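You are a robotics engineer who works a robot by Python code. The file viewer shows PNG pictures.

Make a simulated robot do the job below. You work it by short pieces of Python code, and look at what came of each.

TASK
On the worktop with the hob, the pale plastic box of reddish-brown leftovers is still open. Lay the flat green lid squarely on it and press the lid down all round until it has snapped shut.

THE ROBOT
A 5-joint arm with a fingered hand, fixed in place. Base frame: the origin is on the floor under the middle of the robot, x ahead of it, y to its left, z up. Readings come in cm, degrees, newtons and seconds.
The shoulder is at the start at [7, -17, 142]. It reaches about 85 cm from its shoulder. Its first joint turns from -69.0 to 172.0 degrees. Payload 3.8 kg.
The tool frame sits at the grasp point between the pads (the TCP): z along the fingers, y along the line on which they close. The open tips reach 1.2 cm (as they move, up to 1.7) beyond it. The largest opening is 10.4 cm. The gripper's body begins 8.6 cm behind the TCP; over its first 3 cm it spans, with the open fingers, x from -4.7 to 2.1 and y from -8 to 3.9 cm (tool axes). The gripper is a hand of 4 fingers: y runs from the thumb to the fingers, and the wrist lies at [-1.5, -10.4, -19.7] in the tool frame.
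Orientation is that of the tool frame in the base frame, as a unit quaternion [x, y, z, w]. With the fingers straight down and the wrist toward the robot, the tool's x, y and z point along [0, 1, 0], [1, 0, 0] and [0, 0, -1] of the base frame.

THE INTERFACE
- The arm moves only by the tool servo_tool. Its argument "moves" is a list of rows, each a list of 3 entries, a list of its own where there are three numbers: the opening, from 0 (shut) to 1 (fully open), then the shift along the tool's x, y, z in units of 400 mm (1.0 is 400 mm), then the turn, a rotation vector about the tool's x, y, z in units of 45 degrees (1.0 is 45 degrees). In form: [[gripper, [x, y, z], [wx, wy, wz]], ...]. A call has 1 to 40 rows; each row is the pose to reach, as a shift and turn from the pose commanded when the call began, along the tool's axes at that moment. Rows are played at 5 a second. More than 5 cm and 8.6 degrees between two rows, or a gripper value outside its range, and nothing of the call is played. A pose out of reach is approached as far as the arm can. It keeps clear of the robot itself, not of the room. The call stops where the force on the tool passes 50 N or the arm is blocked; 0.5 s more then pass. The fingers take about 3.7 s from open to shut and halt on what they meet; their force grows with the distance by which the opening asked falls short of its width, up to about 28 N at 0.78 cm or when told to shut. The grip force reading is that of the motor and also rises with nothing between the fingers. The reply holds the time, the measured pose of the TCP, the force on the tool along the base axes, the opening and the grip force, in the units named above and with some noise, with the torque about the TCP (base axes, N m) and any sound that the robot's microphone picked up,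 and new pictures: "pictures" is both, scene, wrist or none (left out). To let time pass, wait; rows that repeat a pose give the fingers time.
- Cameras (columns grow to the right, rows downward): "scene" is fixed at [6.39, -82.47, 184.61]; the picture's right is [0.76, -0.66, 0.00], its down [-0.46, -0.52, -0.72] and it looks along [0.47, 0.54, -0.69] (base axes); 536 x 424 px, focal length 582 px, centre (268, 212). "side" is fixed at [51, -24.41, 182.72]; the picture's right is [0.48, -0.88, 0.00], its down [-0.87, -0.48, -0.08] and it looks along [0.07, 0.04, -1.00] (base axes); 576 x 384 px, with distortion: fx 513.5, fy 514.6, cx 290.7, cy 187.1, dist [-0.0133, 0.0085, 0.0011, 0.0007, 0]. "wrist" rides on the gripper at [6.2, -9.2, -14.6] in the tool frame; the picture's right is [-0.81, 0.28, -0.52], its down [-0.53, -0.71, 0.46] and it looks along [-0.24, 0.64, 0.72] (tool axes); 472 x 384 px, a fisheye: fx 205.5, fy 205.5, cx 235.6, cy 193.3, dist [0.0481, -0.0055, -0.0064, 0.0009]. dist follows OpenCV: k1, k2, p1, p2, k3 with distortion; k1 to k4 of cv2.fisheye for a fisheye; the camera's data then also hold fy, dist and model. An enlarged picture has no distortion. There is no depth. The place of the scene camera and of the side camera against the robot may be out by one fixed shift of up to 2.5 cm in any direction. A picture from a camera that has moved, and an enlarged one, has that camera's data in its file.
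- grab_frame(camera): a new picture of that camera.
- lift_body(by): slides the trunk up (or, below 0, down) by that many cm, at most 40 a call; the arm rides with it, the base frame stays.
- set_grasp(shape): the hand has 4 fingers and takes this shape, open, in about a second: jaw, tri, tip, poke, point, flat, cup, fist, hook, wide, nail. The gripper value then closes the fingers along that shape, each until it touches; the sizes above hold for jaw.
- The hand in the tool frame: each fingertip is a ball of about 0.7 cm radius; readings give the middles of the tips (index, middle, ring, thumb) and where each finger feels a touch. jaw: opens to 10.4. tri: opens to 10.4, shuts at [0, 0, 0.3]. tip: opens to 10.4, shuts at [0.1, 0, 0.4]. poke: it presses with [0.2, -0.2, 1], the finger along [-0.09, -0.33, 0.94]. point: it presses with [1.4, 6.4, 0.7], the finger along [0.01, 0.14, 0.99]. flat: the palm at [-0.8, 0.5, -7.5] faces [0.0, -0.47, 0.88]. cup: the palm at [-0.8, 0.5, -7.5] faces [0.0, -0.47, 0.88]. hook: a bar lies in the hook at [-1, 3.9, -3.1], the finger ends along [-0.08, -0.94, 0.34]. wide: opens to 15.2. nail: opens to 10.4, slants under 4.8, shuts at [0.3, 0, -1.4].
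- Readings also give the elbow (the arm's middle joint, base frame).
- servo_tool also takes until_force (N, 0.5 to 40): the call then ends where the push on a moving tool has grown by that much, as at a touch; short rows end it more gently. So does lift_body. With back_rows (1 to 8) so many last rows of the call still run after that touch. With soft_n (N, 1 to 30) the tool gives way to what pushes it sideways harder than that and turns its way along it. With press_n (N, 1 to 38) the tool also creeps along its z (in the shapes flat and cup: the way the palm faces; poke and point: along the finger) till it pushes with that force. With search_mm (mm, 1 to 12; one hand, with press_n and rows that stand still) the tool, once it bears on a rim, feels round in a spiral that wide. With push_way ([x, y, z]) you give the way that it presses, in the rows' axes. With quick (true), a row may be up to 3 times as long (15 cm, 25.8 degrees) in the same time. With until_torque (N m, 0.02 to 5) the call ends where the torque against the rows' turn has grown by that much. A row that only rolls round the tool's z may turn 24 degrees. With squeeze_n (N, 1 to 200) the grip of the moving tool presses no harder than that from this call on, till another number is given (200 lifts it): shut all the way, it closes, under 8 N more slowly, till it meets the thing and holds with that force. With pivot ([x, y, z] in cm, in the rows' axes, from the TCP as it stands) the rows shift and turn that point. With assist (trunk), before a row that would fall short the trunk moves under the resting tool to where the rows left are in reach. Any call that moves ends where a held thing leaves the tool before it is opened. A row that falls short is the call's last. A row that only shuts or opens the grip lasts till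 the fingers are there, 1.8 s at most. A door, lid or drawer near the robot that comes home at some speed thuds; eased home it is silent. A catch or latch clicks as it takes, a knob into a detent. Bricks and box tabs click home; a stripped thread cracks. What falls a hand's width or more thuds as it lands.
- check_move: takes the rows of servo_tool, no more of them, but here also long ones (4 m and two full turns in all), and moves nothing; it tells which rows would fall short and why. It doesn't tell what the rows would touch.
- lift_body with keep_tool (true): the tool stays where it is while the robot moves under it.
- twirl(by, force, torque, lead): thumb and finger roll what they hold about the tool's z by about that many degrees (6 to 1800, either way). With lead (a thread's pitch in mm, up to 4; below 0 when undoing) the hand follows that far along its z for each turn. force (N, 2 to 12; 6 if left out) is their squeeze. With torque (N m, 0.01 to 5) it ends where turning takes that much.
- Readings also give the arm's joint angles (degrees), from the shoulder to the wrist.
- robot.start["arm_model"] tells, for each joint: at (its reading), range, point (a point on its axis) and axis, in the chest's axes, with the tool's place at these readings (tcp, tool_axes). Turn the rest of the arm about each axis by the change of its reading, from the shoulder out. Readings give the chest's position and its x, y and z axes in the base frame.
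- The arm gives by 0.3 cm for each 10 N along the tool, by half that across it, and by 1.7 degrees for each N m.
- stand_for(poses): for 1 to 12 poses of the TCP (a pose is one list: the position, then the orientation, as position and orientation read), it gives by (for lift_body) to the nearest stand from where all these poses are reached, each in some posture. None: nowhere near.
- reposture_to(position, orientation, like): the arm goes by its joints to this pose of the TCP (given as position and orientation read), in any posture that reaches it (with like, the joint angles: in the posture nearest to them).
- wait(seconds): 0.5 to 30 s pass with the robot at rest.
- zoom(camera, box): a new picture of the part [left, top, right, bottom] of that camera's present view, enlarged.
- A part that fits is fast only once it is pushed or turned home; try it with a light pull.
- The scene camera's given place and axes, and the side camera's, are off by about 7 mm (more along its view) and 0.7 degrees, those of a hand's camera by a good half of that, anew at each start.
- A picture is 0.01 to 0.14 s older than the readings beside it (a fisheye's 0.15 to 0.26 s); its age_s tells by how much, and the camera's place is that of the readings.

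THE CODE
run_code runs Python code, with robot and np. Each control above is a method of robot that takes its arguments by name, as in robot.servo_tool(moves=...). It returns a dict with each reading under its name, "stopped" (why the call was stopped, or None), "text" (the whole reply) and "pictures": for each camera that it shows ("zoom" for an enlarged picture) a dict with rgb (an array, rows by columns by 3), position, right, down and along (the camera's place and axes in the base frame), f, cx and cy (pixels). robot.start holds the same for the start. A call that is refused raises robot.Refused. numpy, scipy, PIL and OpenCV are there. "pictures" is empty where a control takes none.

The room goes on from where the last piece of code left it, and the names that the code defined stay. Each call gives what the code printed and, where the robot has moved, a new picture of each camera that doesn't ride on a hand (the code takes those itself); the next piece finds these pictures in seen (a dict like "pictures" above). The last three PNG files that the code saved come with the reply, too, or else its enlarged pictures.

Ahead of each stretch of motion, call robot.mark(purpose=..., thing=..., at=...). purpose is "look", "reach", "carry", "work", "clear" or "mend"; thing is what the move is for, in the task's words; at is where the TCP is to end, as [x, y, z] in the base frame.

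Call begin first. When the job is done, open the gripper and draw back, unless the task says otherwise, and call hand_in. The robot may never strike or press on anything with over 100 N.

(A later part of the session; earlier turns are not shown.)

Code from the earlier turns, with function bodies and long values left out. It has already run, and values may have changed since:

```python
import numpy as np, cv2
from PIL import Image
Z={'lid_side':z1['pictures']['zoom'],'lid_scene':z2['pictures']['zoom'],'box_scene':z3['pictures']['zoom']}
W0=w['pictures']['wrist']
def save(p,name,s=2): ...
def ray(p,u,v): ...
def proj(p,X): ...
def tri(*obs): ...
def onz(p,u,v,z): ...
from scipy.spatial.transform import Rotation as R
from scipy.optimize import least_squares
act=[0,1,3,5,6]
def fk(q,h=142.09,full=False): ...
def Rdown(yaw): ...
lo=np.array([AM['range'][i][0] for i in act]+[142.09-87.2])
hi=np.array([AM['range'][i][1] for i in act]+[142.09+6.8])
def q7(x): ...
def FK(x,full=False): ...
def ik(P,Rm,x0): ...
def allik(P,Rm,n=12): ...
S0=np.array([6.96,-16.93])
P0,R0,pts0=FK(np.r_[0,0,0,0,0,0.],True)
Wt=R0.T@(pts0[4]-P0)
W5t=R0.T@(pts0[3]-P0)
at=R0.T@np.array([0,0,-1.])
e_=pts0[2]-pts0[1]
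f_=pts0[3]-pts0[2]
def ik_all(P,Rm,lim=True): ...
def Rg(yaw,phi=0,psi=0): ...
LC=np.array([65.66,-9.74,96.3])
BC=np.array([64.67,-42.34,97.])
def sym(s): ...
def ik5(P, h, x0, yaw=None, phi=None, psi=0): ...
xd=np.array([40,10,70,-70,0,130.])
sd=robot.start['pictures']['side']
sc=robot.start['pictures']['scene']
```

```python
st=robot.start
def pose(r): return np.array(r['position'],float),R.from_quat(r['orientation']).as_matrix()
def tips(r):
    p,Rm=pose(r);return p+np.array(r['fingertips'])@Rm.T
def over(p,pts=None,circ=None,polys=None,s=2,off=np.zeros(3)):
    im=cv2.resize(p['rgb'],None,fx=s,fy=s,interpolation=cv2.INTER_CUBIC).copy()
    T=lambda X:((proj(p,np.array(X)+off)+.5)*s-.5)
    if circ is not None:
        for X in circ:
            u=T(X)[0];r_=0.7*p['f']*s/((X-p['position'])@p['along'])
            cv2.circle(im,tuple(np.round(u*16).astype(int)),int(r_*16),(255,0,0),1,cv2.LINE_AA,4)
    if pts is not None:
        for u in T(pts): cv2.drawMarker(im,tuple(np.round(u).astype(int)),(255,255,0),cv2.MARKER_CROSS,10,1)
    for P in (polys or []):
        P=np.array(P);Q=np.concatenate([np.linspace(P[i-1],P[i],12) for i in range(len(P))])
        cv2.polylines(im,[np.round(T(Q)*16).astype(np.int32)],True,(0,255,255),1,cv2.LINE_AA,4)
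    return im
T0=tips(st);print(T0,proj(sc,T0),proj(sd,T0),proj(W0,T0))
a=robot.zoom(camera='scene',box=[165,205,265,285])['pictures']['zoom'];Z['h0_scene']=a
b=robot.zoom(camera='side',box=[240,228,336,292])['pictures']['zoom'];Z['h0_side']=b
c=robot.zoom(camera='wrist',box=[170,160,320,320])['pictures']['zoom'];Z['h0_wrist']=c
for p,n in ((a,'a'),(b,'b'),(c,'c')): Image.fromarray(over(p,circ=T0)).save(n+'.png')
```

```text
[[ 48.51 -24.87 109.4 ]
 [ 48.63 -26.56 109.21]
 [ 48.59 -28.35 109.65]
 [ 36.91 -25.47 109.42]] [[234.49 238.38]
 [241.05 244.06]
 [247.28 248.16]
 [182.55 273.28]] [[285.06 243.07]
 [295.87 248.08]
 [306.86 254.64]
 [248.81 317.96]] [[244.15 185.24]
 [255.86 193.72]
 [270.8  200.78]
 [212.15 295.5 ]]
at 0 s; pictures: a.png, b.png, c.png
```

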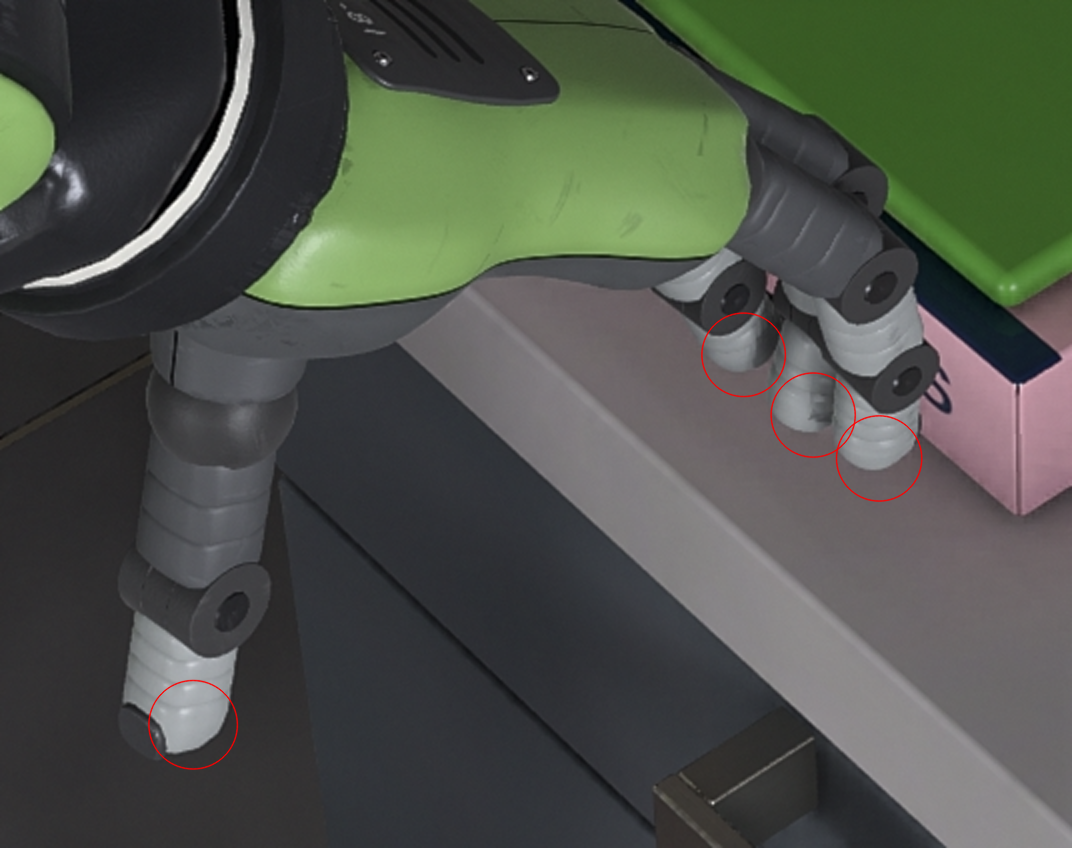

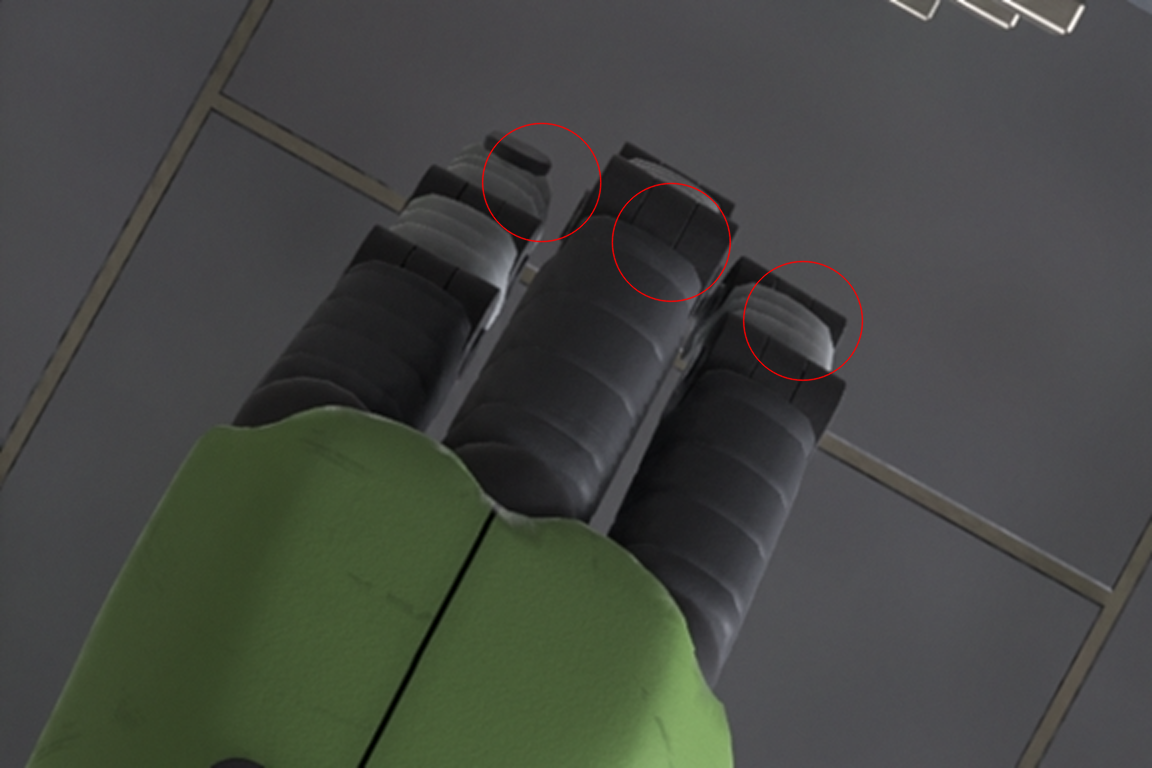

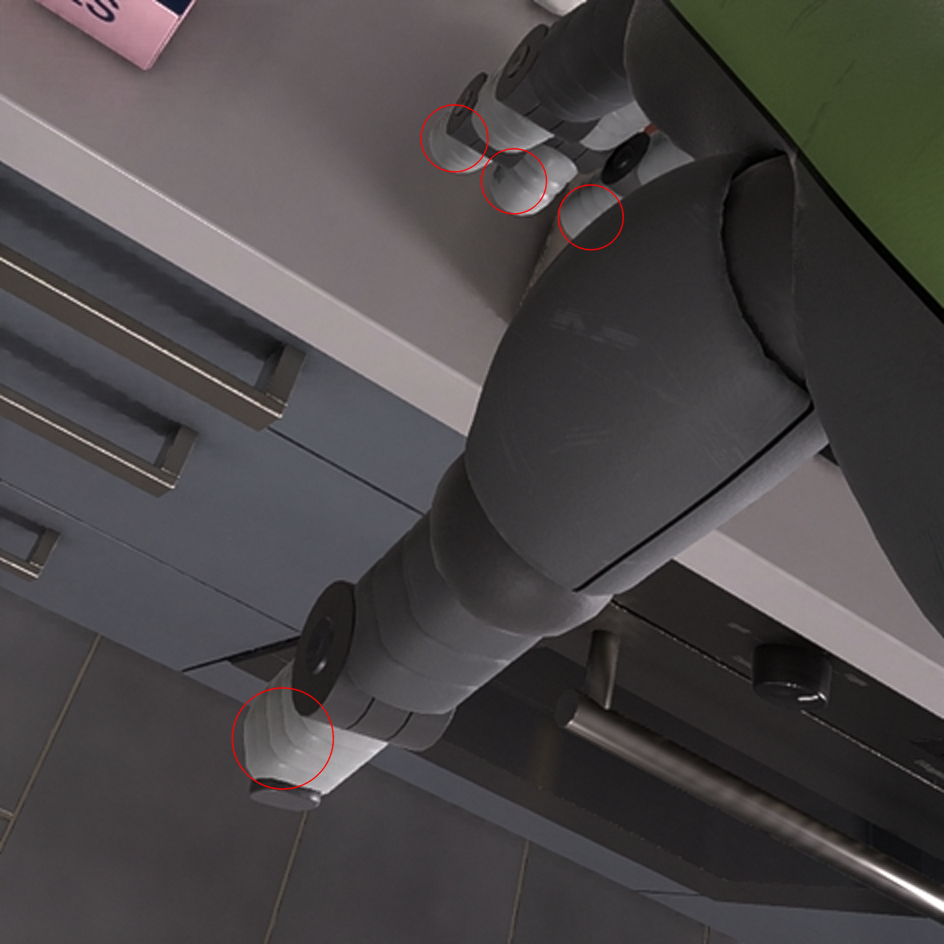

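```python
robot.mark(purpose='reach',thing='flat green lid',at=[65.7,-10.1,96.5])
r=robot.set_grasp(shape='wide');print(r['text'])
T1=tips(r)
a=robot.zoom(camera='scene',box=[155,200,275,290])['pictures']['zoom'];Z['h1_scene']=a
b=robot.zoom(camera='side',box=[245,215,341,279])['pictures']['zoom'];Z['h1_side']=b
c=robot.zoom(camera='wrist',box=[160,150,320,340])['pictures']['zoom'];Z['h1_wrist']=c
for p,n in ((a,'a'),(b,'b'),(c,'c')): Image.fromarray(over(p,circ=T1)).save(n+'.png')
rw=r
```

```text
time_s: 0.9
position: [42.76, -25.44, 109.67]
orientation: [0.707, 0.707, 0.0, 0.0]
force: [0.5, -0.2, -0.2]
torque: [-0.03, 0.01, 0.01]
opening: 14.99
gripper_force: 0.0
shape: wide
fingertips: [[0.55, 8.22, -1.28], [-1.12, 8.18, -1.29], [-2.84, 8.18, -1.5], [-0.13, -8.27, -1.4]]
joint angles: [-53.0, 141.5, 0.0, 134.5, 0.0, -44.5, 141.5]
elbow: [29.9, -38.23, 155.6]
trunk travel left (down, up): [-87.2, 6.8]
chest position: [-0.03, 0.0, 142.09]
chest axes: [[1.0, 0.0001, 0.0], [-0.0001, 1.0, 0.0002], [0.0, -0.0002, 1.0]]
at 1 s; pictures: scene, side, a.png, b.png, c.png
```

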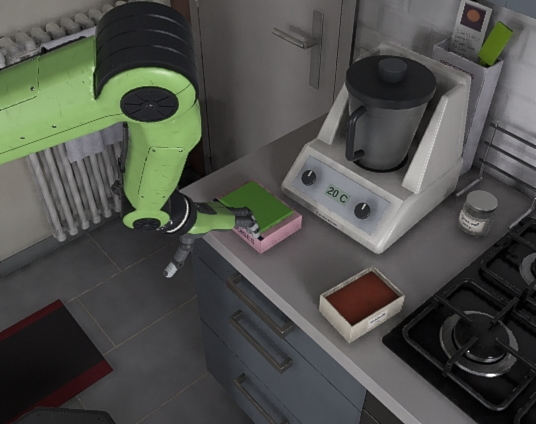

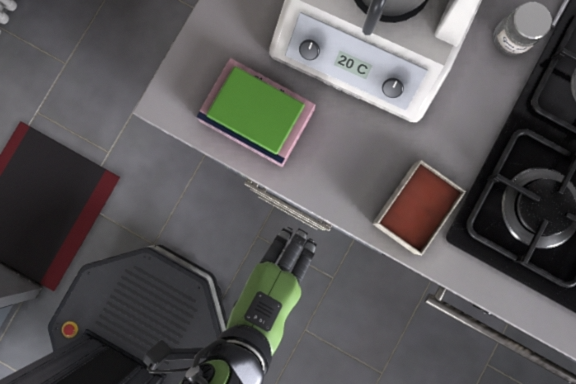

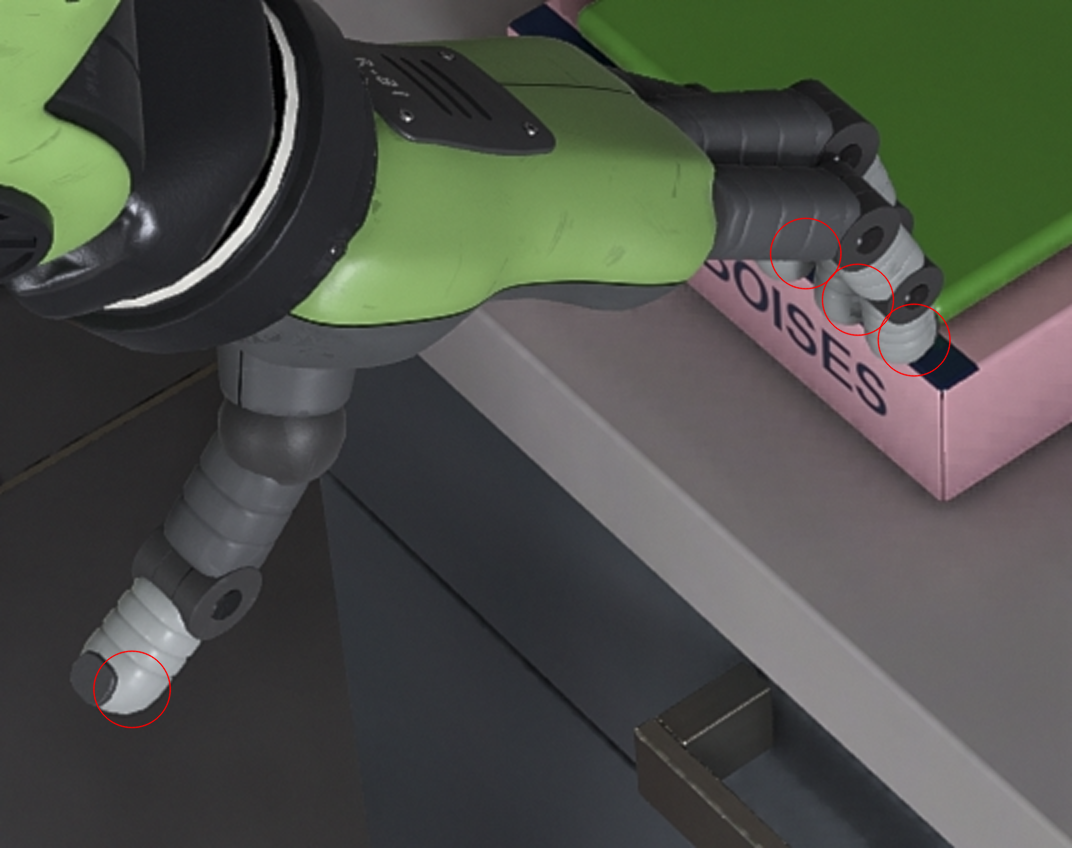

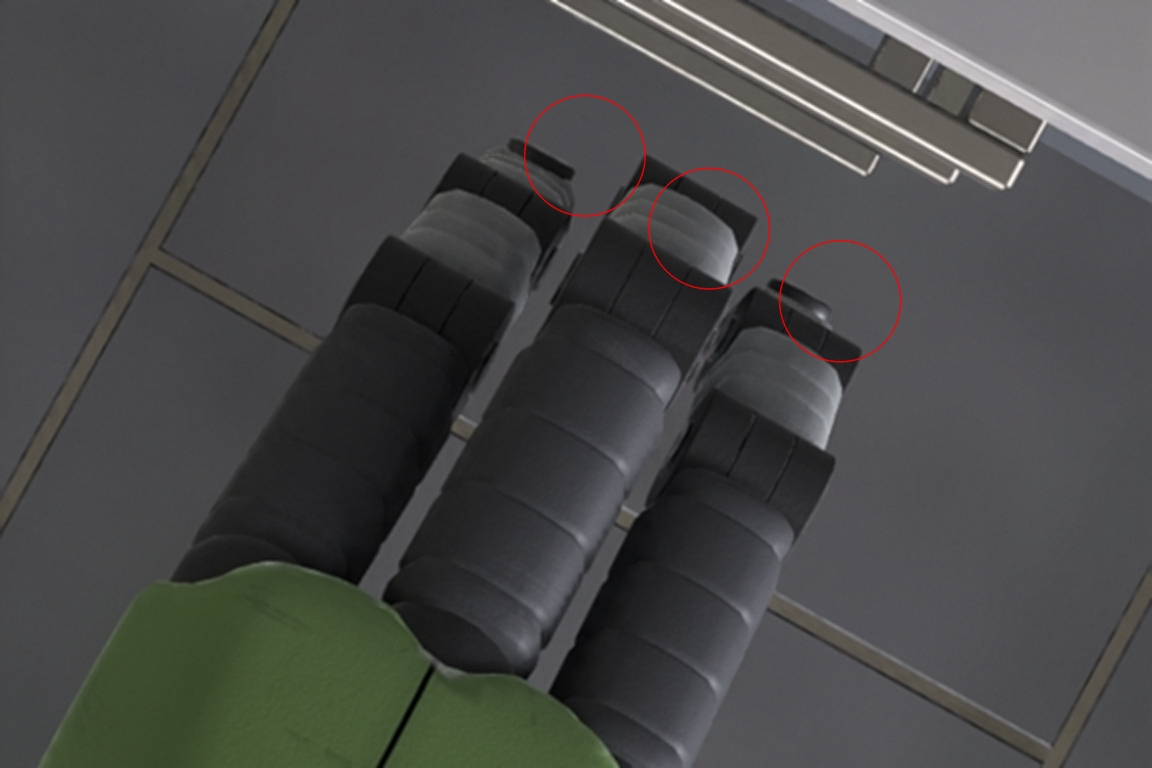

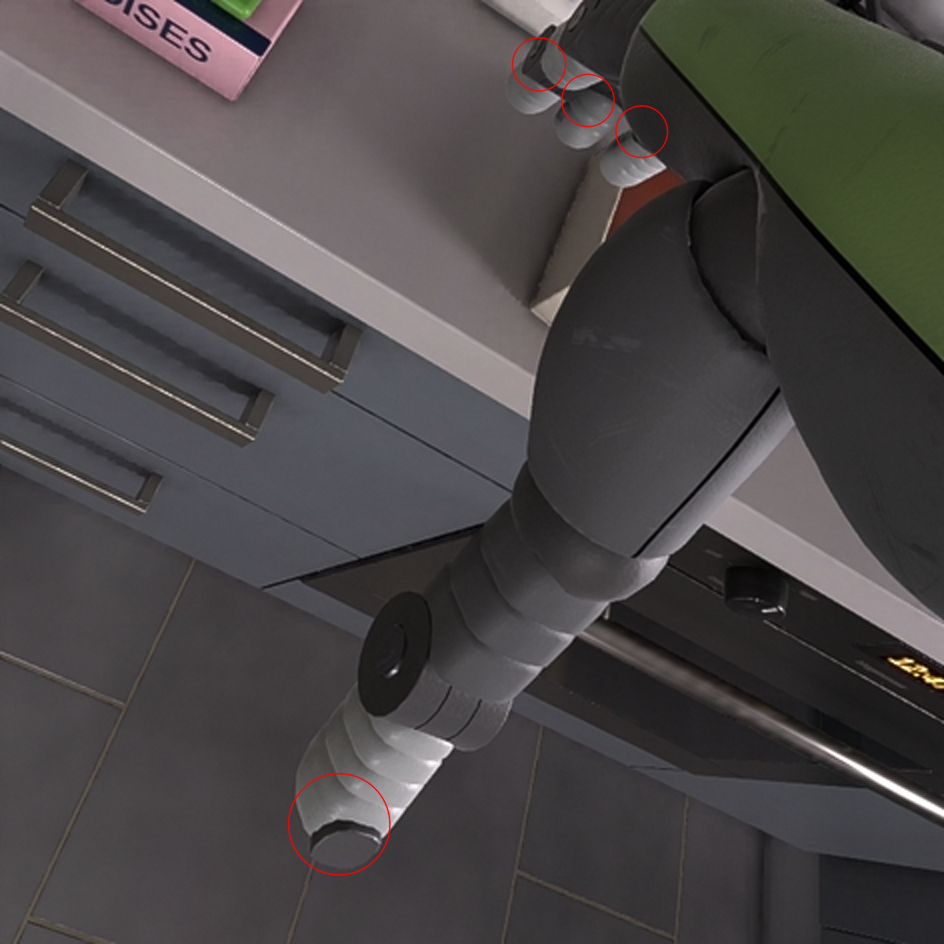

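```python
from scipy.spatial import ConvexHull
from scipy import ndimage as ndi
def green_edge(p,seed):
    im=cv2.GaussianBlur(p['rgb'].astype(np.float32),(0,0),0.7)
    g=im[...,1]-0.5*(im[...,0]+im[...,2])
    ratio=im[...,1]/(im[...,0]+1)
    core=(g>20)&(ratio>1.42)
    lab,n=ndi.label(ndi.binary_opening(core,iterations=1))
    if n==0: return np.zeros((0,2))
    poly=np.zeros(g.shape,np.uint8);cv2.fillConvexPoly(poly,cv2.convexHull(np.round(proj(p,seed)).astype(np.int32)),1)
    keep=[i for i in range(1,n+1) if (lab==i).sum()>150 and poly[lab==i].mean()>0.4]
    m=np.isin(lab,keep)
    if not m.any(): return np.zeros((0,2))
    thr=np.median(g[m])*0.5
    reg=ndi.binary_dilation(m,iterations=4)
    G=cv2.resize(g*reg,None,fx=4,fy=4,interpolation=cv2.INTER_LINEAR)
    cs,_=cv2.findContours((G>thr).astype(np.uint8),cv2.RETR_EXTERNAL,cv2.CHAIN_APPROX_NONE)
    P=np.concatenate([c[:,0] for c in cs if len(c)>100])[::8].astype(float);P=(P+.5)/4-.5
    h,w=g.shape
    return P[(P[:,0]>2)&(P[:,1]>2)&(P[:,0]<w-3)&(P[:,1]<h-3)]
SG=np.array([[i,j,k] for i in(-1,1) for j in(-1,1) for k in(-1,1)],float)
def boxpts(c,Rm,hs): return c+(SG*hs)@Rm.T
def Rz(a): return R.from_euler('z',a,degrees=True).as_matrix()
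def sil_res(p,E,c,Rm,hs,rho,off=np.zeros(3)):
    # distance (cm) of each edge ray from a rounded box
    C=boxpts(c+off,Rm,np.maximum(hs-rho,1e-3));o=np.array(p['position'],float)
    ax=(c+off-o);ax/=np.linalg.norm(ax);e1=np.cross(ax,[0.3,0.5,0.1]);e1/=np.linalg.norm(e1);e2=np.cross(ax,e1)
    D=((E[:,0]-p['cx'])/p['f'])[:,None]*p['right']+((E[:,1]-p['cy'])/p['f'])[:,None]*p['down']+p['along']
    Q=np.c_[D@e1,D@e2]/(D@ax)[:,None];dep=(C-o)@ax;U=np.c_[(C-o)@e1,(C-o)@e2]/dep[:,None]
    v=ConvexHull(U).vertices;A=U[v];Bq=U[np.roll(v,-1)];d=Bq-A
    t=np.clip(((Q[:,None]-A)*d).sum(2)/(d*d).sum(1),0,1);df=Q[:,None]-(A+t[...,None]*d);ds=np.linalg.norm(df,axis=2)
    j=ds.argmin(1);i=np.arange(len(Q));z=1/((1-t[i,j])/dep[v][j]+t[i,j]/dep[np.roll(v,-1)][j])
    inside=((d[:,0]*(Q[:,None,1]-A[:,1])-d[:,1]*(Q[:,None,0]-A[:,0]))>0).all(1)
    return np.where(inside,-1,1)*ds[i,j]*z-rho
seed=boxpts(np.array([65.66,-9.74,96]),Rz(90),np.array([7,5,.3]))
views=[Z['lid_side2'],Z['lid_scene'],Z['lid_wrist']]
Es=[green_edge(p,seed) for p in views]
def f(v):
    offs=[np.zeros(3),v[8]*views[1]['right'],v[9]*views[2]['right']+v[10]*views[2]['down']]
    return np.concatenate([sil_res(p,E,v[:3],Rz(v[3]),v[4:7],v[7],o) for p,E,o in zip(views,Es,offs)])
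s=least_squares(f,[65.66,-9.74,96,90,7,5,.3,.2,0,0,0],loss='soft_l1',f_scale=0.1);s=least_squares(f,s.x,loss='cauchy',f_scale=0.02)
print(np.round(s.x,3).tolist(),np.median(np.abs(s.fun)),[len(E) for E in Es])
ims=[]
for p,E in zip(views,Es):
    im=p['rgb'].copy()
    for u in E: im[int(round(u[1])),int(round(u[0]))]=(255,0,0)
    ims.append(cv2.copyMakeBorder(im,0,472-im.shape[0],0,0,0))
Image.fromarray(np.hstack(ims)).save('a.png')
```

```text
[65.414, -9.527, 95.84, 89.846, 7.001, 5.008, 0.21, 0.23, 0.6, 0.697, 0.171] 0.009680145718116387 [444, 327, 345]
at 1 s; pictures: a.png
```

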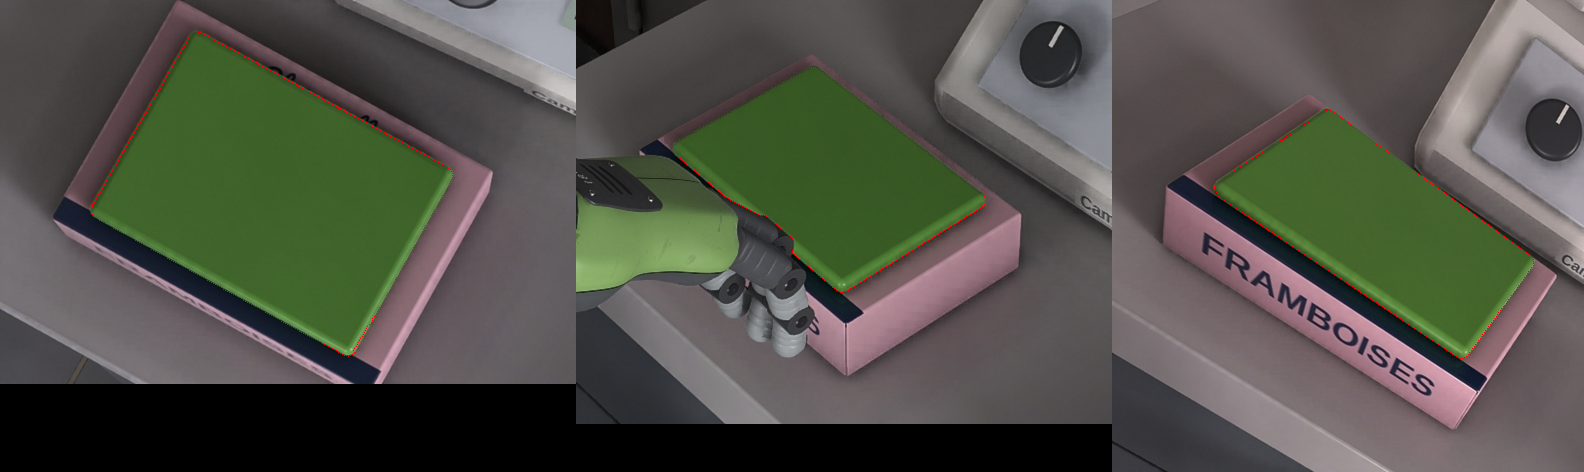

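```python
p0,Rm0=pose(rw)
def ontoolx(p,u,v,x,pp=p0,Rm=Rm0):
    o,d=ray(p,u,v);o=Rm.T@(o-pp);d=Rm.T@d;return o+d*(x-o[0])/d[0]
for nm,key,pts in (('jaw','h0_scene',[(221,405),(195,595),(176,700)]),('wide','h1_scene',[(281,430),(198,585),(126,668)])):
    print(nm,[ontoolx(Z[key],u/2,v/2,0.5) for u,v in pts])
for nm,key,pts in (('jaw','h0_scene',[(879,288),(906,381)]),('wide','h1_scene',[(870,239),(915,293)])):
    print(nm,'ring',[ontoolx(Z[key],u/2,v/2,-3.1) for u,v in pts])
print(ontoolx(Z['h0_scene'],874/2,428/2,-2.3),ontoolx(Z['h1_scene'],903/2,330/2,-2.3))
a=robot.zoom(camera='scene',box=[155,228,205,284])['pictures']['zoom']
c=robot.zoom(camera='wrist',box=[195,270,255,335])['pictures']['zoom']
for p,n in ((a,'a'),(c,'c')): Image.fromarray(over(p,circ=T1[3:])).save(n+'.png')
```

```text
jaw [array([ 0.5 , -4.23, -5.56]), array([ 0.5 , -5.17, -1.86]), array([ 0.5 , -5.79,  0.2 ])]
wide [array([ 0.5 , -4.08, -4.86]), array([ 0.5 , -6.26, -2.2 ]), array([ 0.5 , -7.99, -1.19])]
jaw ring [array([-3.1 ,  5.82, -4.13]), array([-3.1 ,  6.31, -1.63])]
wide ring [array([-3.1 ,  6.96, -5.27]), array([-3.1 ,  8.03, -3.09])]
[-2.3   6.24  0.1 ] [-2.3   8.37 -1.2 ]
at 1 s; pictures: a.png, c.png
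```

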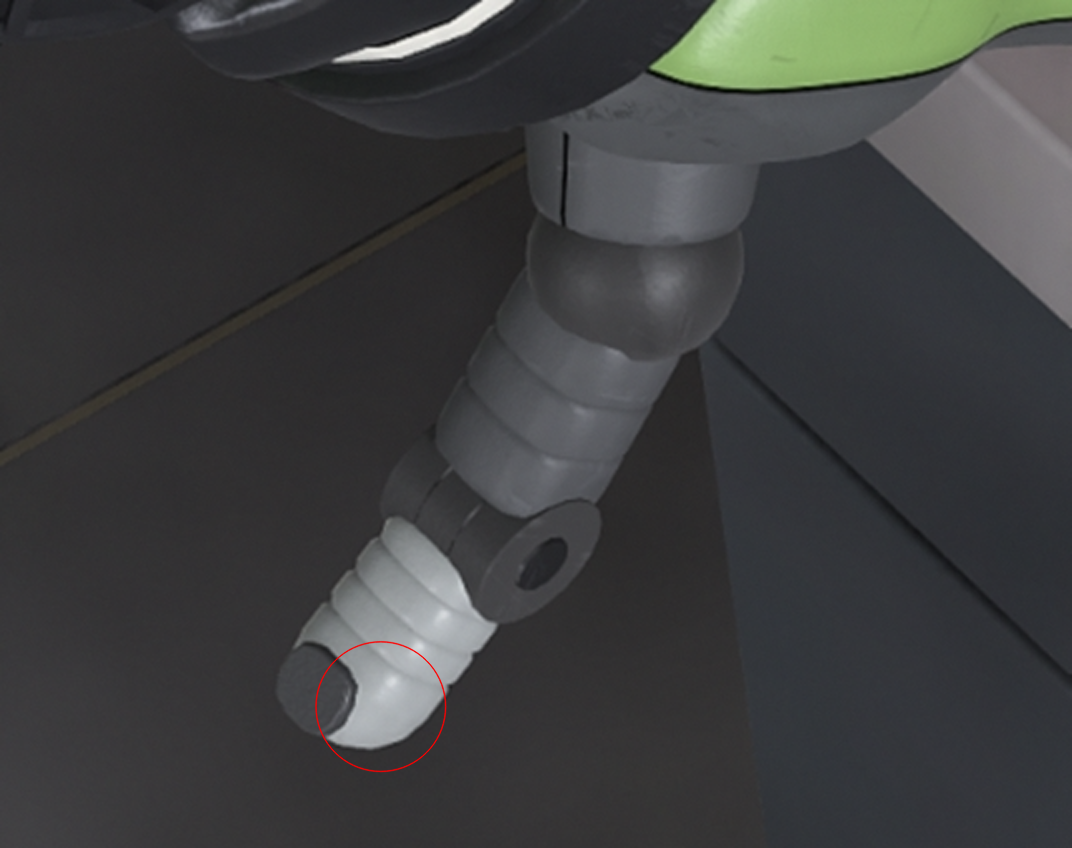

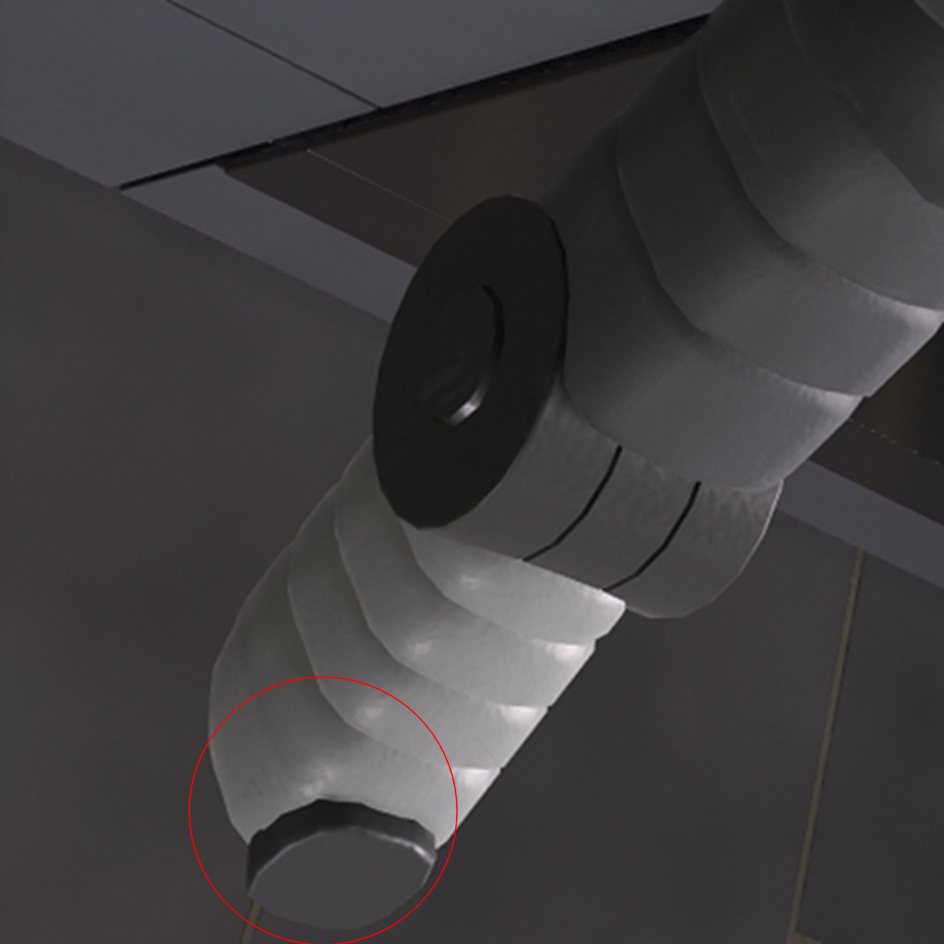

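```python
LCb=np.array([65.6,-10.0,95.9]);BCb=np.array([64.6,-42.6,96.1])
def ik_place(P,h,Rwant,axis,x0):
    def f(y):
        p,r=FK(np.r_[y[:5],h]);return np.r_[p-P,(r-R.from_rotvec(axis*np.radians(y[5])).as_matrix()@Rwant).ravel()*20]
    s=least_squares(f,np.r_[np.clip(x0[:5],lo[:5]+.01,hi[:5]-.01),20.],bounds=(np.r_[lo[:5],-120],np.r_[hi[:5],120]))
    return np.r_[s.x[:5],h],s.x[5],np.linalg.norm(s.fun)
axb=Rz(-6.6)@[1,0,0]
for h in (148,142.09,138,135,130,125,120):
    x,phi,e=ik5(LCb,h,xd,yaw=0,psi=-0.5)
    x2,tau,e2=ik_place(BCb+[0,-0.4,2.5],h,Rz(-96.6)@Rg(0,phi,-0.5),axb,np.array([50,20,40,-80,70]))
    print(h,x[:5],'phi %.1f e %.2f'%(phi,e),'| box',x2[:5],'tilt %.1f e %.2f'%(tau,e2))
xs=np.r_[np.array(rw['joint angles'])[act],142.09]
xg,phi,e=ik5(LCb+[-3,0,12],142.09,xd,yaw=0,psi=-0.5)
for t in np.linspace(0,1,11):
    x=xs+(xg-xs)*t;p,r_,pts=FK(x,True);print(round(t,1),p,'z',r_[:,2],'y',r_[:,1],'elbow',pts[2],'wrist',pts[3])
```

```text
148 [ 31.11  -4.03  54.22 -47.75   2.62] phi 5.0 e 0.00 | box [ 56.18  21.8   13.36 -62.05  81.94] tilt 24.1 e 2.61
142.09 [ 30.14  -4.34  67.76 -60.31   2.75] phi 5.4 e 0.00 | box [ 61.36  22.88  14.12 -69.55  79.91] tilt 25.3 e 0.71
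138 [ 30.94  -4.54  74.64 -67.97   2.94] phi 5.7 e 0.00 | box [ 58.93  23.38  27.01 -80.59  80.  ] tilt 24.4 e 0.00
135 [ 32.11  -4.66  78.76 -73.26   3.12] phi 5.8 e 0.00 | box [ 57.13  23.86  36.44 -88.02  80.09] tilt 23.5 e 0.00
130 [ 35.03  -4.84  84.16 -81.55   3.5 ] phi 6.1 e 0.00 | box [ 58.13  24.73  44.36 -96.6   79.27] tilt 23.2 e 0.00
125 [ 39.    -4.98  87.9  -89.24   3.95] phi 6.3 e 0.00 | box [  61.51   25.55   47.82 -103.15   77.94] tilt 23.9 e 0.00
120 [ 43.88  -5.08  90.09 -96.29   4.44] phi 6.4 e 0.00 | box [  66.67   26.25   47.87 -108.23   76.33] tilt 25.5 e 0.00
0.0 [ 42.73 -25.52 109.83] z [ 0. -0. -1.] y [1. 0. 0.] elbow [ 29.97 -38.06 155.72] wrist [ 32.29 -27.02 129.56]
0.1 [ 48.07 -32.25 114.29] z [ 0.23 -0.09 -0.97] y [ 0.97 -0.08  0.23] elbow [ 23.38 -44.1  154.49] wrist [ 33.34 -31.24 131.09]
0.2 [ 50.61 -39.43 117.84] z [ 0.37 -0.2  -0.91] y [ 0.9  -0.17  0.4 ] elbow [ 16.95 -48.37 150.66] wrist [ 33.59 -35.13 131.71]
0.3 [ 50.91 -45.93 119.36] z [ 0.42 -0.31 -0.85] y [ 0.82 -0.27  0.5 ] elbow [ 11.66 -50.59 144.62] wrist [ 33.52 -38.24 131.14]
0.4 [ 50.06 -50.56 118.3 ] z [ 0.39 -0.39 -0.83] y [ 0.76 -0.38  0.53] elbow [  8.33 -50.62 137.11] wrist [ 33.69 -40.15 129.43]
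0.5 [ 49.37 -52.3  114.91] z [ 0.32 -0.4  -0.86] y [ 0.72 -0.48  0.49] elbow [  7.38 -48.45 129.13] wrist [ 34.65 -40.47 126.91]
0.6 [ 49.89 -50.45 110.24] z [ 0.23 -0.35 -0.91] y [ 0.73 -0.56  0.4 ] elbow [  8.85 -44.22 121.77] wrist [ 36.75 -38.93 124.21]
0.7 [ 52.1  -44.79 105.81] z [ 0.15 -0.24 -0.96] y [ 0.78 -0.57  0.26] elbow [ 12.35 -38.22 116.03] wrist [ 40.04 -35.38 122.14]
0.8 [ 55.69 -35.61 103.25] z [ 0.09 -0.1  -0.99] y [ 0.86 -0.49  0.13] elbow [ 17.13 -30.83 112.69] wrist [ 44.2  -29.82 121.55]
0.9 [ 59.67 -23.65 103.77] z [ 0.04  0.02 -1.  ] y [ 0.96 -0.29  0.03] elbow [ 22.22 -22.53 112.14] wrist [ 48.51 -22.46 123.13]
1.0 [ 62.6 -10.  107.9] z [ 0.01  0.11 -0.99] y [ 1.   -0.    0.01] elbow [ 26.56 -13.86 114.39] wrist [ 51.99 -13.71 127.24]
at 1 s; pictures: none, as the robot has not moved
```

```python
H=134.09
xpre,phi,e=ik5(LCb+[0,0.3,6],H,xd,yaw=0,psi=-0.5);print(xpre,phi,e)
xg=xpre.copy();xg[5]=142.09
def opt_path(xa,xb,N=16,wp=4.,wr=0.7,extra=None):
    Q0=np.linspace(xa[:5],xb[:5],N)[1:-1]
    def f(v):
        Q=np.vstack([xa[:5],v.reshape(-1,5),xb[:5]]);F=[FK(np.r_[q,xa[5]]) for q in Q]
        P=np.array([a for a,b in F]);M=np.array([b.ravel() for a,b in F])*40
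        out=[np.diff(Q,axis=0).ravel(),wp*np.diff(P,axis=0).ravel(),wr*np.diff(M,axis=0).ravel()]
        if extra: out.append(extra(P))
        return np.concatenate(out)
    s=least_squares(f,Q0.ravel(),bounds=(np.tile(lo[:5]+3,N-2),np.tile(hi[:5]-4,N-2)))
    return np.vstack([xa[:5],s.x.reshape(-1,5),xb[:5]])
from scipy.interpolate import CubicSpline
def ease(n,a=0.25):
    t=(np.arange(n)+.5)/n;v=np.minimum(1,np.minimum(t,1-t)/a);return np.cumsum(v)/v.sum()
Q=opt_path(xs,xg)
cs=CubicSpline(np.linspace(0,1,len(Q)),Q)
path=[np.r_[cs(t),142.09] for t in ease(28)]
for x in path[::3]:
    p,r_,pts=FK(x,True);print(x[:5],p,'z',r_[:,2],'elbow',pts[2])
CMD=[np.array([42.76,-25.45,109.67]),Rdown(0)]
def rows(poses,g):
    p,Rm=CMD;out=[]
    for i,(P,M) in enumerate(poses):
        gi=g[i] if hasattr(g,'__len__') else g
        out.append([float(gi),(Rm.T@(np.array(P)-p)/40).tolist(),(np.degrees(R.from_matrix(Rm.T@M).as_rotvec())/45).tolist()])
    return out
poses=[FK(x) for x in path]
print(robot.check_move(moves=rows(poses,0.8))['text'])
```

```text
[ 36.42  -5.17  85.72 -84.47   3.87 134.09] 6.505995589067979 1.838477565040805e-06
[-52.73 140.81 134.56 -44.36 141.03] [ 42.71 -25.59 109.91] z [ 0.  0. -1.] elbow [ 29.7  -38.38 155.68]
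[-48.67 130.14 135.36 -42.64 133.73] [ 42.49 -26.55 110.98] z [ 0.04  0.07 -1.  ] elbow [ 25.36 -42.88 154.33]
[-40.04 105.38 136.18 -40.73 116.85] [ 42.74 -27.75 112.58] z [ 0.2   0.19 -0.96] elbow [ 15.03 -49.67 147.09]
[-29.22  73.69 135.62 -41.65  94.7 ] [ 44.48 -27.93 113.38] z [ 0.43  0.27 -0.86] elbow [  4.9  -49.52 132.33]
[-17.56  44.51 133.01 -46.52  72.47] [ 47.84 -26.67 113.06] z [ 0.58  0.25 -0.78] elbow [  2.49 -40.74 118.12]
[ -4.48  21.97 127.33 -55.69  51.36] [ 52.64 -23.63 111.98] z [ 0.58  0.21 -0.79] elbow [  7.46 -29.64 110.48]
[  9.43   7.86 117.58 -67.04  32.59] [ 57.87 -19.15 110.81] z [ 0.44  0.2  -0.87] elbow [ 15.4  -21.58 109.41]
[ 23.55  -0.35 103.12 -77.58  16.5 ] [ 62.46 -14.18 110.06] z [ 0.23  0.18 -0.96] elbow [ 23.25 -16.73 112.16]
[ 33.17  -4.1   90.49 -83.07   6.91] [ 64.91 -10.82 109.89] z [ 0.06  0.13 -0.99] elbow [ 27.98 -14.51 115.38]
[ 36.42  -5.17  85.72 -84.47   3.87] [ 65.6  -9.7 109.9] z [ 0.01  0.11 -0.99] elbow [ 29.43 -13.88 116.65]
every row is in reach
fingertips at the last pose, as now bent (base frame): [[73.8, -9.3, 111.4], [73.8, -11.0, 111.2], [73.8, -12.7, 111.2], [57.3, -10.0, 111.2]]
at 1 s; pictures: scene, side
```

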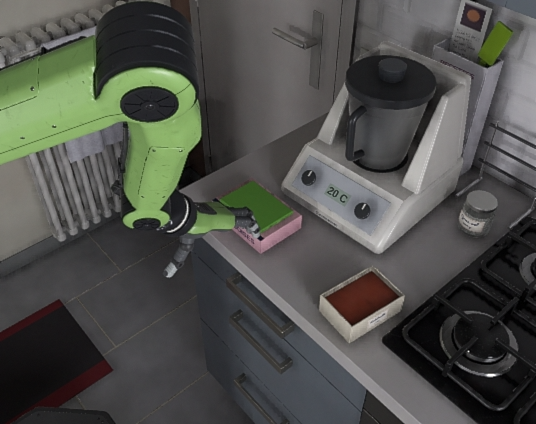

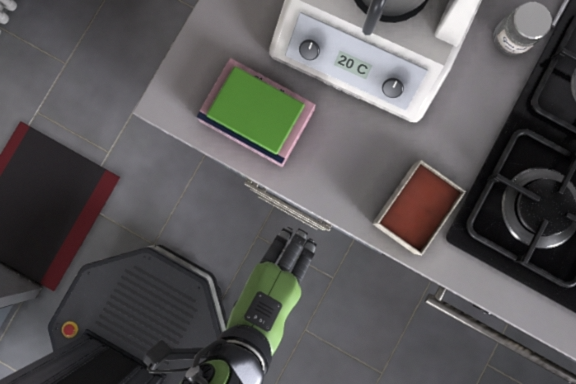

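```python
def zm(cam,box): return robot.zoom(camera=cam,box=[int(round(v)) for v in box])['pictures']['zoom']
BOXS=[365,155,475,260];BOXC=[310,258,414,348]
Z['box_side_ref']=zm('side',BOXS);Z['box_scene_ref']=zm('scene',BOXC)
def go(poses,g,quiet=False,**kw):
    r=robot.servo_tool(moves=rows(poses,g),**kw)
    p,Rm=pose(r);P,M=poses[-1]
    if not quiet: print(r['text'])
    print('miss',p-P,np.degrees(R.from_matrix(Rm@M.T).as_rotvec()),r['stopped'])
    if r['stopped'] or 'press_n' in kw: CMD[:]=[p,Rm]
    else: CMD[:]=[np.array(P,float),M]
    return r
def xof(r): return np.r_[np.array(r['joint angles'])[act],r['chest position'][2]]
robot.mark(purpose='reach',thing='flat green lid',at=[65.6,-9.7,96.2])
r=go(poses,np.linspace(1,0.77,len(poses)));rA=r
```

```text
time_s: 7.0
position: [65.65, -9.89, 109.92]
orientation: [0.707, 0.705, 0.044, -0.036]
force: [0.0, 0.2, 0.3]
torque: [0.01, 0.01, 0.04]
opening: 11.56
gripper_force: 0.1
shape: wide
fingertips: [[0.58, 6.51, -0.11], [-1.05, 6.6, 0.05], [-2.81, 6.75, -0.35], [-0.05, -6.5, -0.1]]
joint angles: [36.4, -5.1, 0.0, 86.3, 0.0, -84.9, 4.0]
elbow: [29.61, -14.0, 116.35]
joints allow a turn about the tool's z of: [0.0, 0.0]
trunk travel left (down, up): [-87.2, 6.8]
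chest position: [0.02, 0.07, 141.85]
chest axes: [[1.0, 0.0, 0.0], [0.0, 1.0, 0.0002], [0.0, -0.0002, 1.0]]
miss [ 0.05 -0.19  0.02] [-0.02 -0.14 -0.14] None
at 7 s; pictures: scene, side, 049_zoom.png, 050_zoom.png
```

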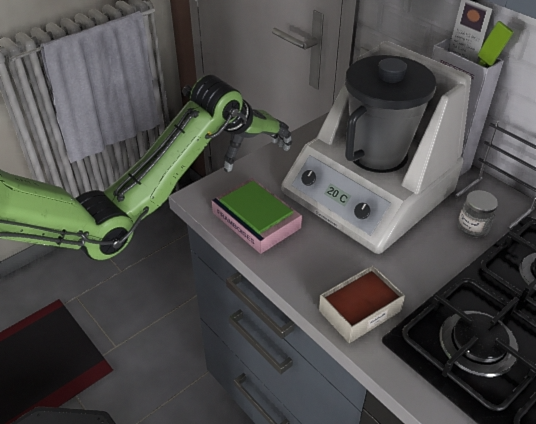

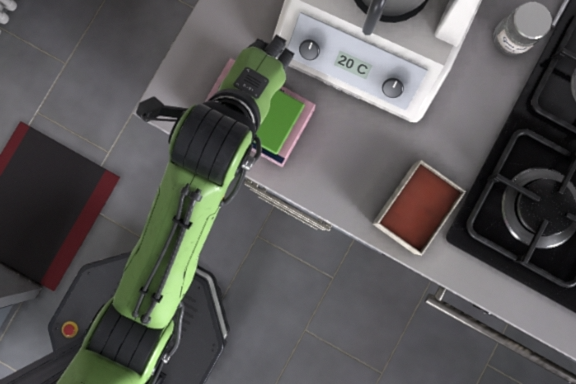

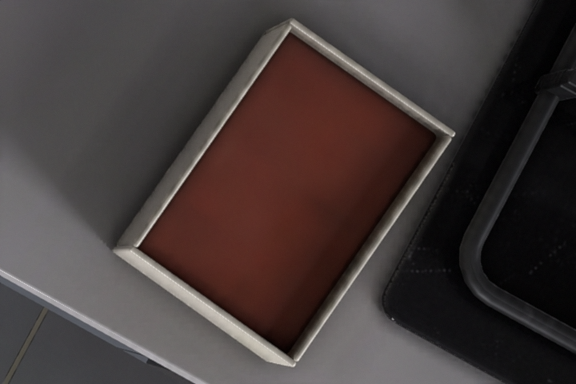

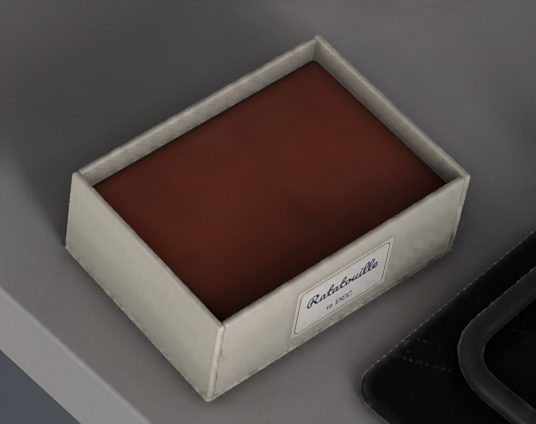

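```python
W1=robot.grab_frame(camera='wrist')['pictures']['wrist']
def zbox(p,X,m=8):
    u=proj(p,X);h,w=p['rgb'].shape[:2]
    return [max(0,u[:,0].min()-m),max(0,u[:,1].min()-m),min(w,u[:,0].max()+m),min(h,u[:,1].max()+m)]
LH=np.array([7.0,5.0,0.25])
Z['lid_w1']=zm('wrist',zbox(W1,boxpts(LCb-[0,0,.6],Rz(90),np.array([8.5,6,.3])),4))
Z['lid_scene1']=zm('scene',[207,175,307,256])
Z['h2_scene']=zm('scene',zbox(sc,tips(rA),12))
Image.fromarray(over(W1,circ=tips(rA))).save('a.png');save(Z['lid_w1'],'b.png');Image.fromarray(over(Z['h2_scene'],circ=tips(rA))).save('c.png')
def fitlid(views,c0,R0,free='xyzr',offs=None,hs=LH,rho=0.23,show=None):
    seed=boxpts(c0,R0,hs);Es=[green_edge(p,seed) for p in views];offs=offs or [np.zeros(3)]*len(views)
    idx=['xyzabr'.index(k) for k in free]
    def un(v):
        w=np.zeros(6);w[idx]=v;return c0+w[:3],R.from_rotvec(np.radians(w[3:])).as_matrix()@R0
    def f(v):
        c,Rm=un(v);return np.concatenate([sil_res(p,E,c,Rm,hs,rho,o) for p,E,o in zip(views,Es,offs) if len(E)])
    v=np.zeros(len(idx))
    for fs in (0.3,0.08,0.025): s=least_squares(f,v,loss='cauchy',f_scale=fs,diff_step=None);v=s.x
    c,Rm=un(v)
    print('lid',c,'yaw/pitch/roll',R.from_matrix(Rm).as_euler('ZYX',degrees=True),'inliers',(np.abs(s.fun)<0.05).sum(),'of',len(s.fun),'med %.3f'%np.median(np.abs(s.fun)))
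    if show:
        ims=[]
        for p,E,o in zip(views,Es,offs):
            im=p['rgb'].copy()
            if len(E):
                for u,e in zip(E,sil_res(p,E,c,Rm,hs,rho,o)): im[int(round(u[1])),int(round(u[0]))]=(255,255,0) if abs(e)<0.05 else (255,0,0)
            ims.append(cv2.copyMakeBorder(im,0,480-im.shape[0],0,0,0))
        Image.fromarray(np.hstack(ims)).save(show)
    return c,Rm
fitlid([Z['lid_w1']],LCb,Rz(90));fitlid([Z['lid_wrist']],LCb,Rz(90));fitlid([Z['lid_w1'],Z['lid_wrist']],LCb,Rz(90));fitlid([Z['lid_w1']],LCb,Rz(90),'xyzabr')
```

```text
lid [ 66.48 -10.28  94.78] yaw/pitch/roll [90.19  0.    0.  ] inliers 299 of 417 med 0.015
lid [ 66.27 -10.13  95.32] yaw/pitch/roll [89.72  0.    0.  ] inliers 228 of 345 med 0.013
lid [ 66.37 -10.11  95.22] yaw/pitch/roll [89.82  0.    0.  ] inliers 334 of 762 med 0.087
lid [ 66.46 -10.29  94.87] yaw/pitch/roll [90.4  -0.67  0.65] inliers 303 of 417 med 0.011
at 7 s; pictures: a.png, b.png, c.png
```

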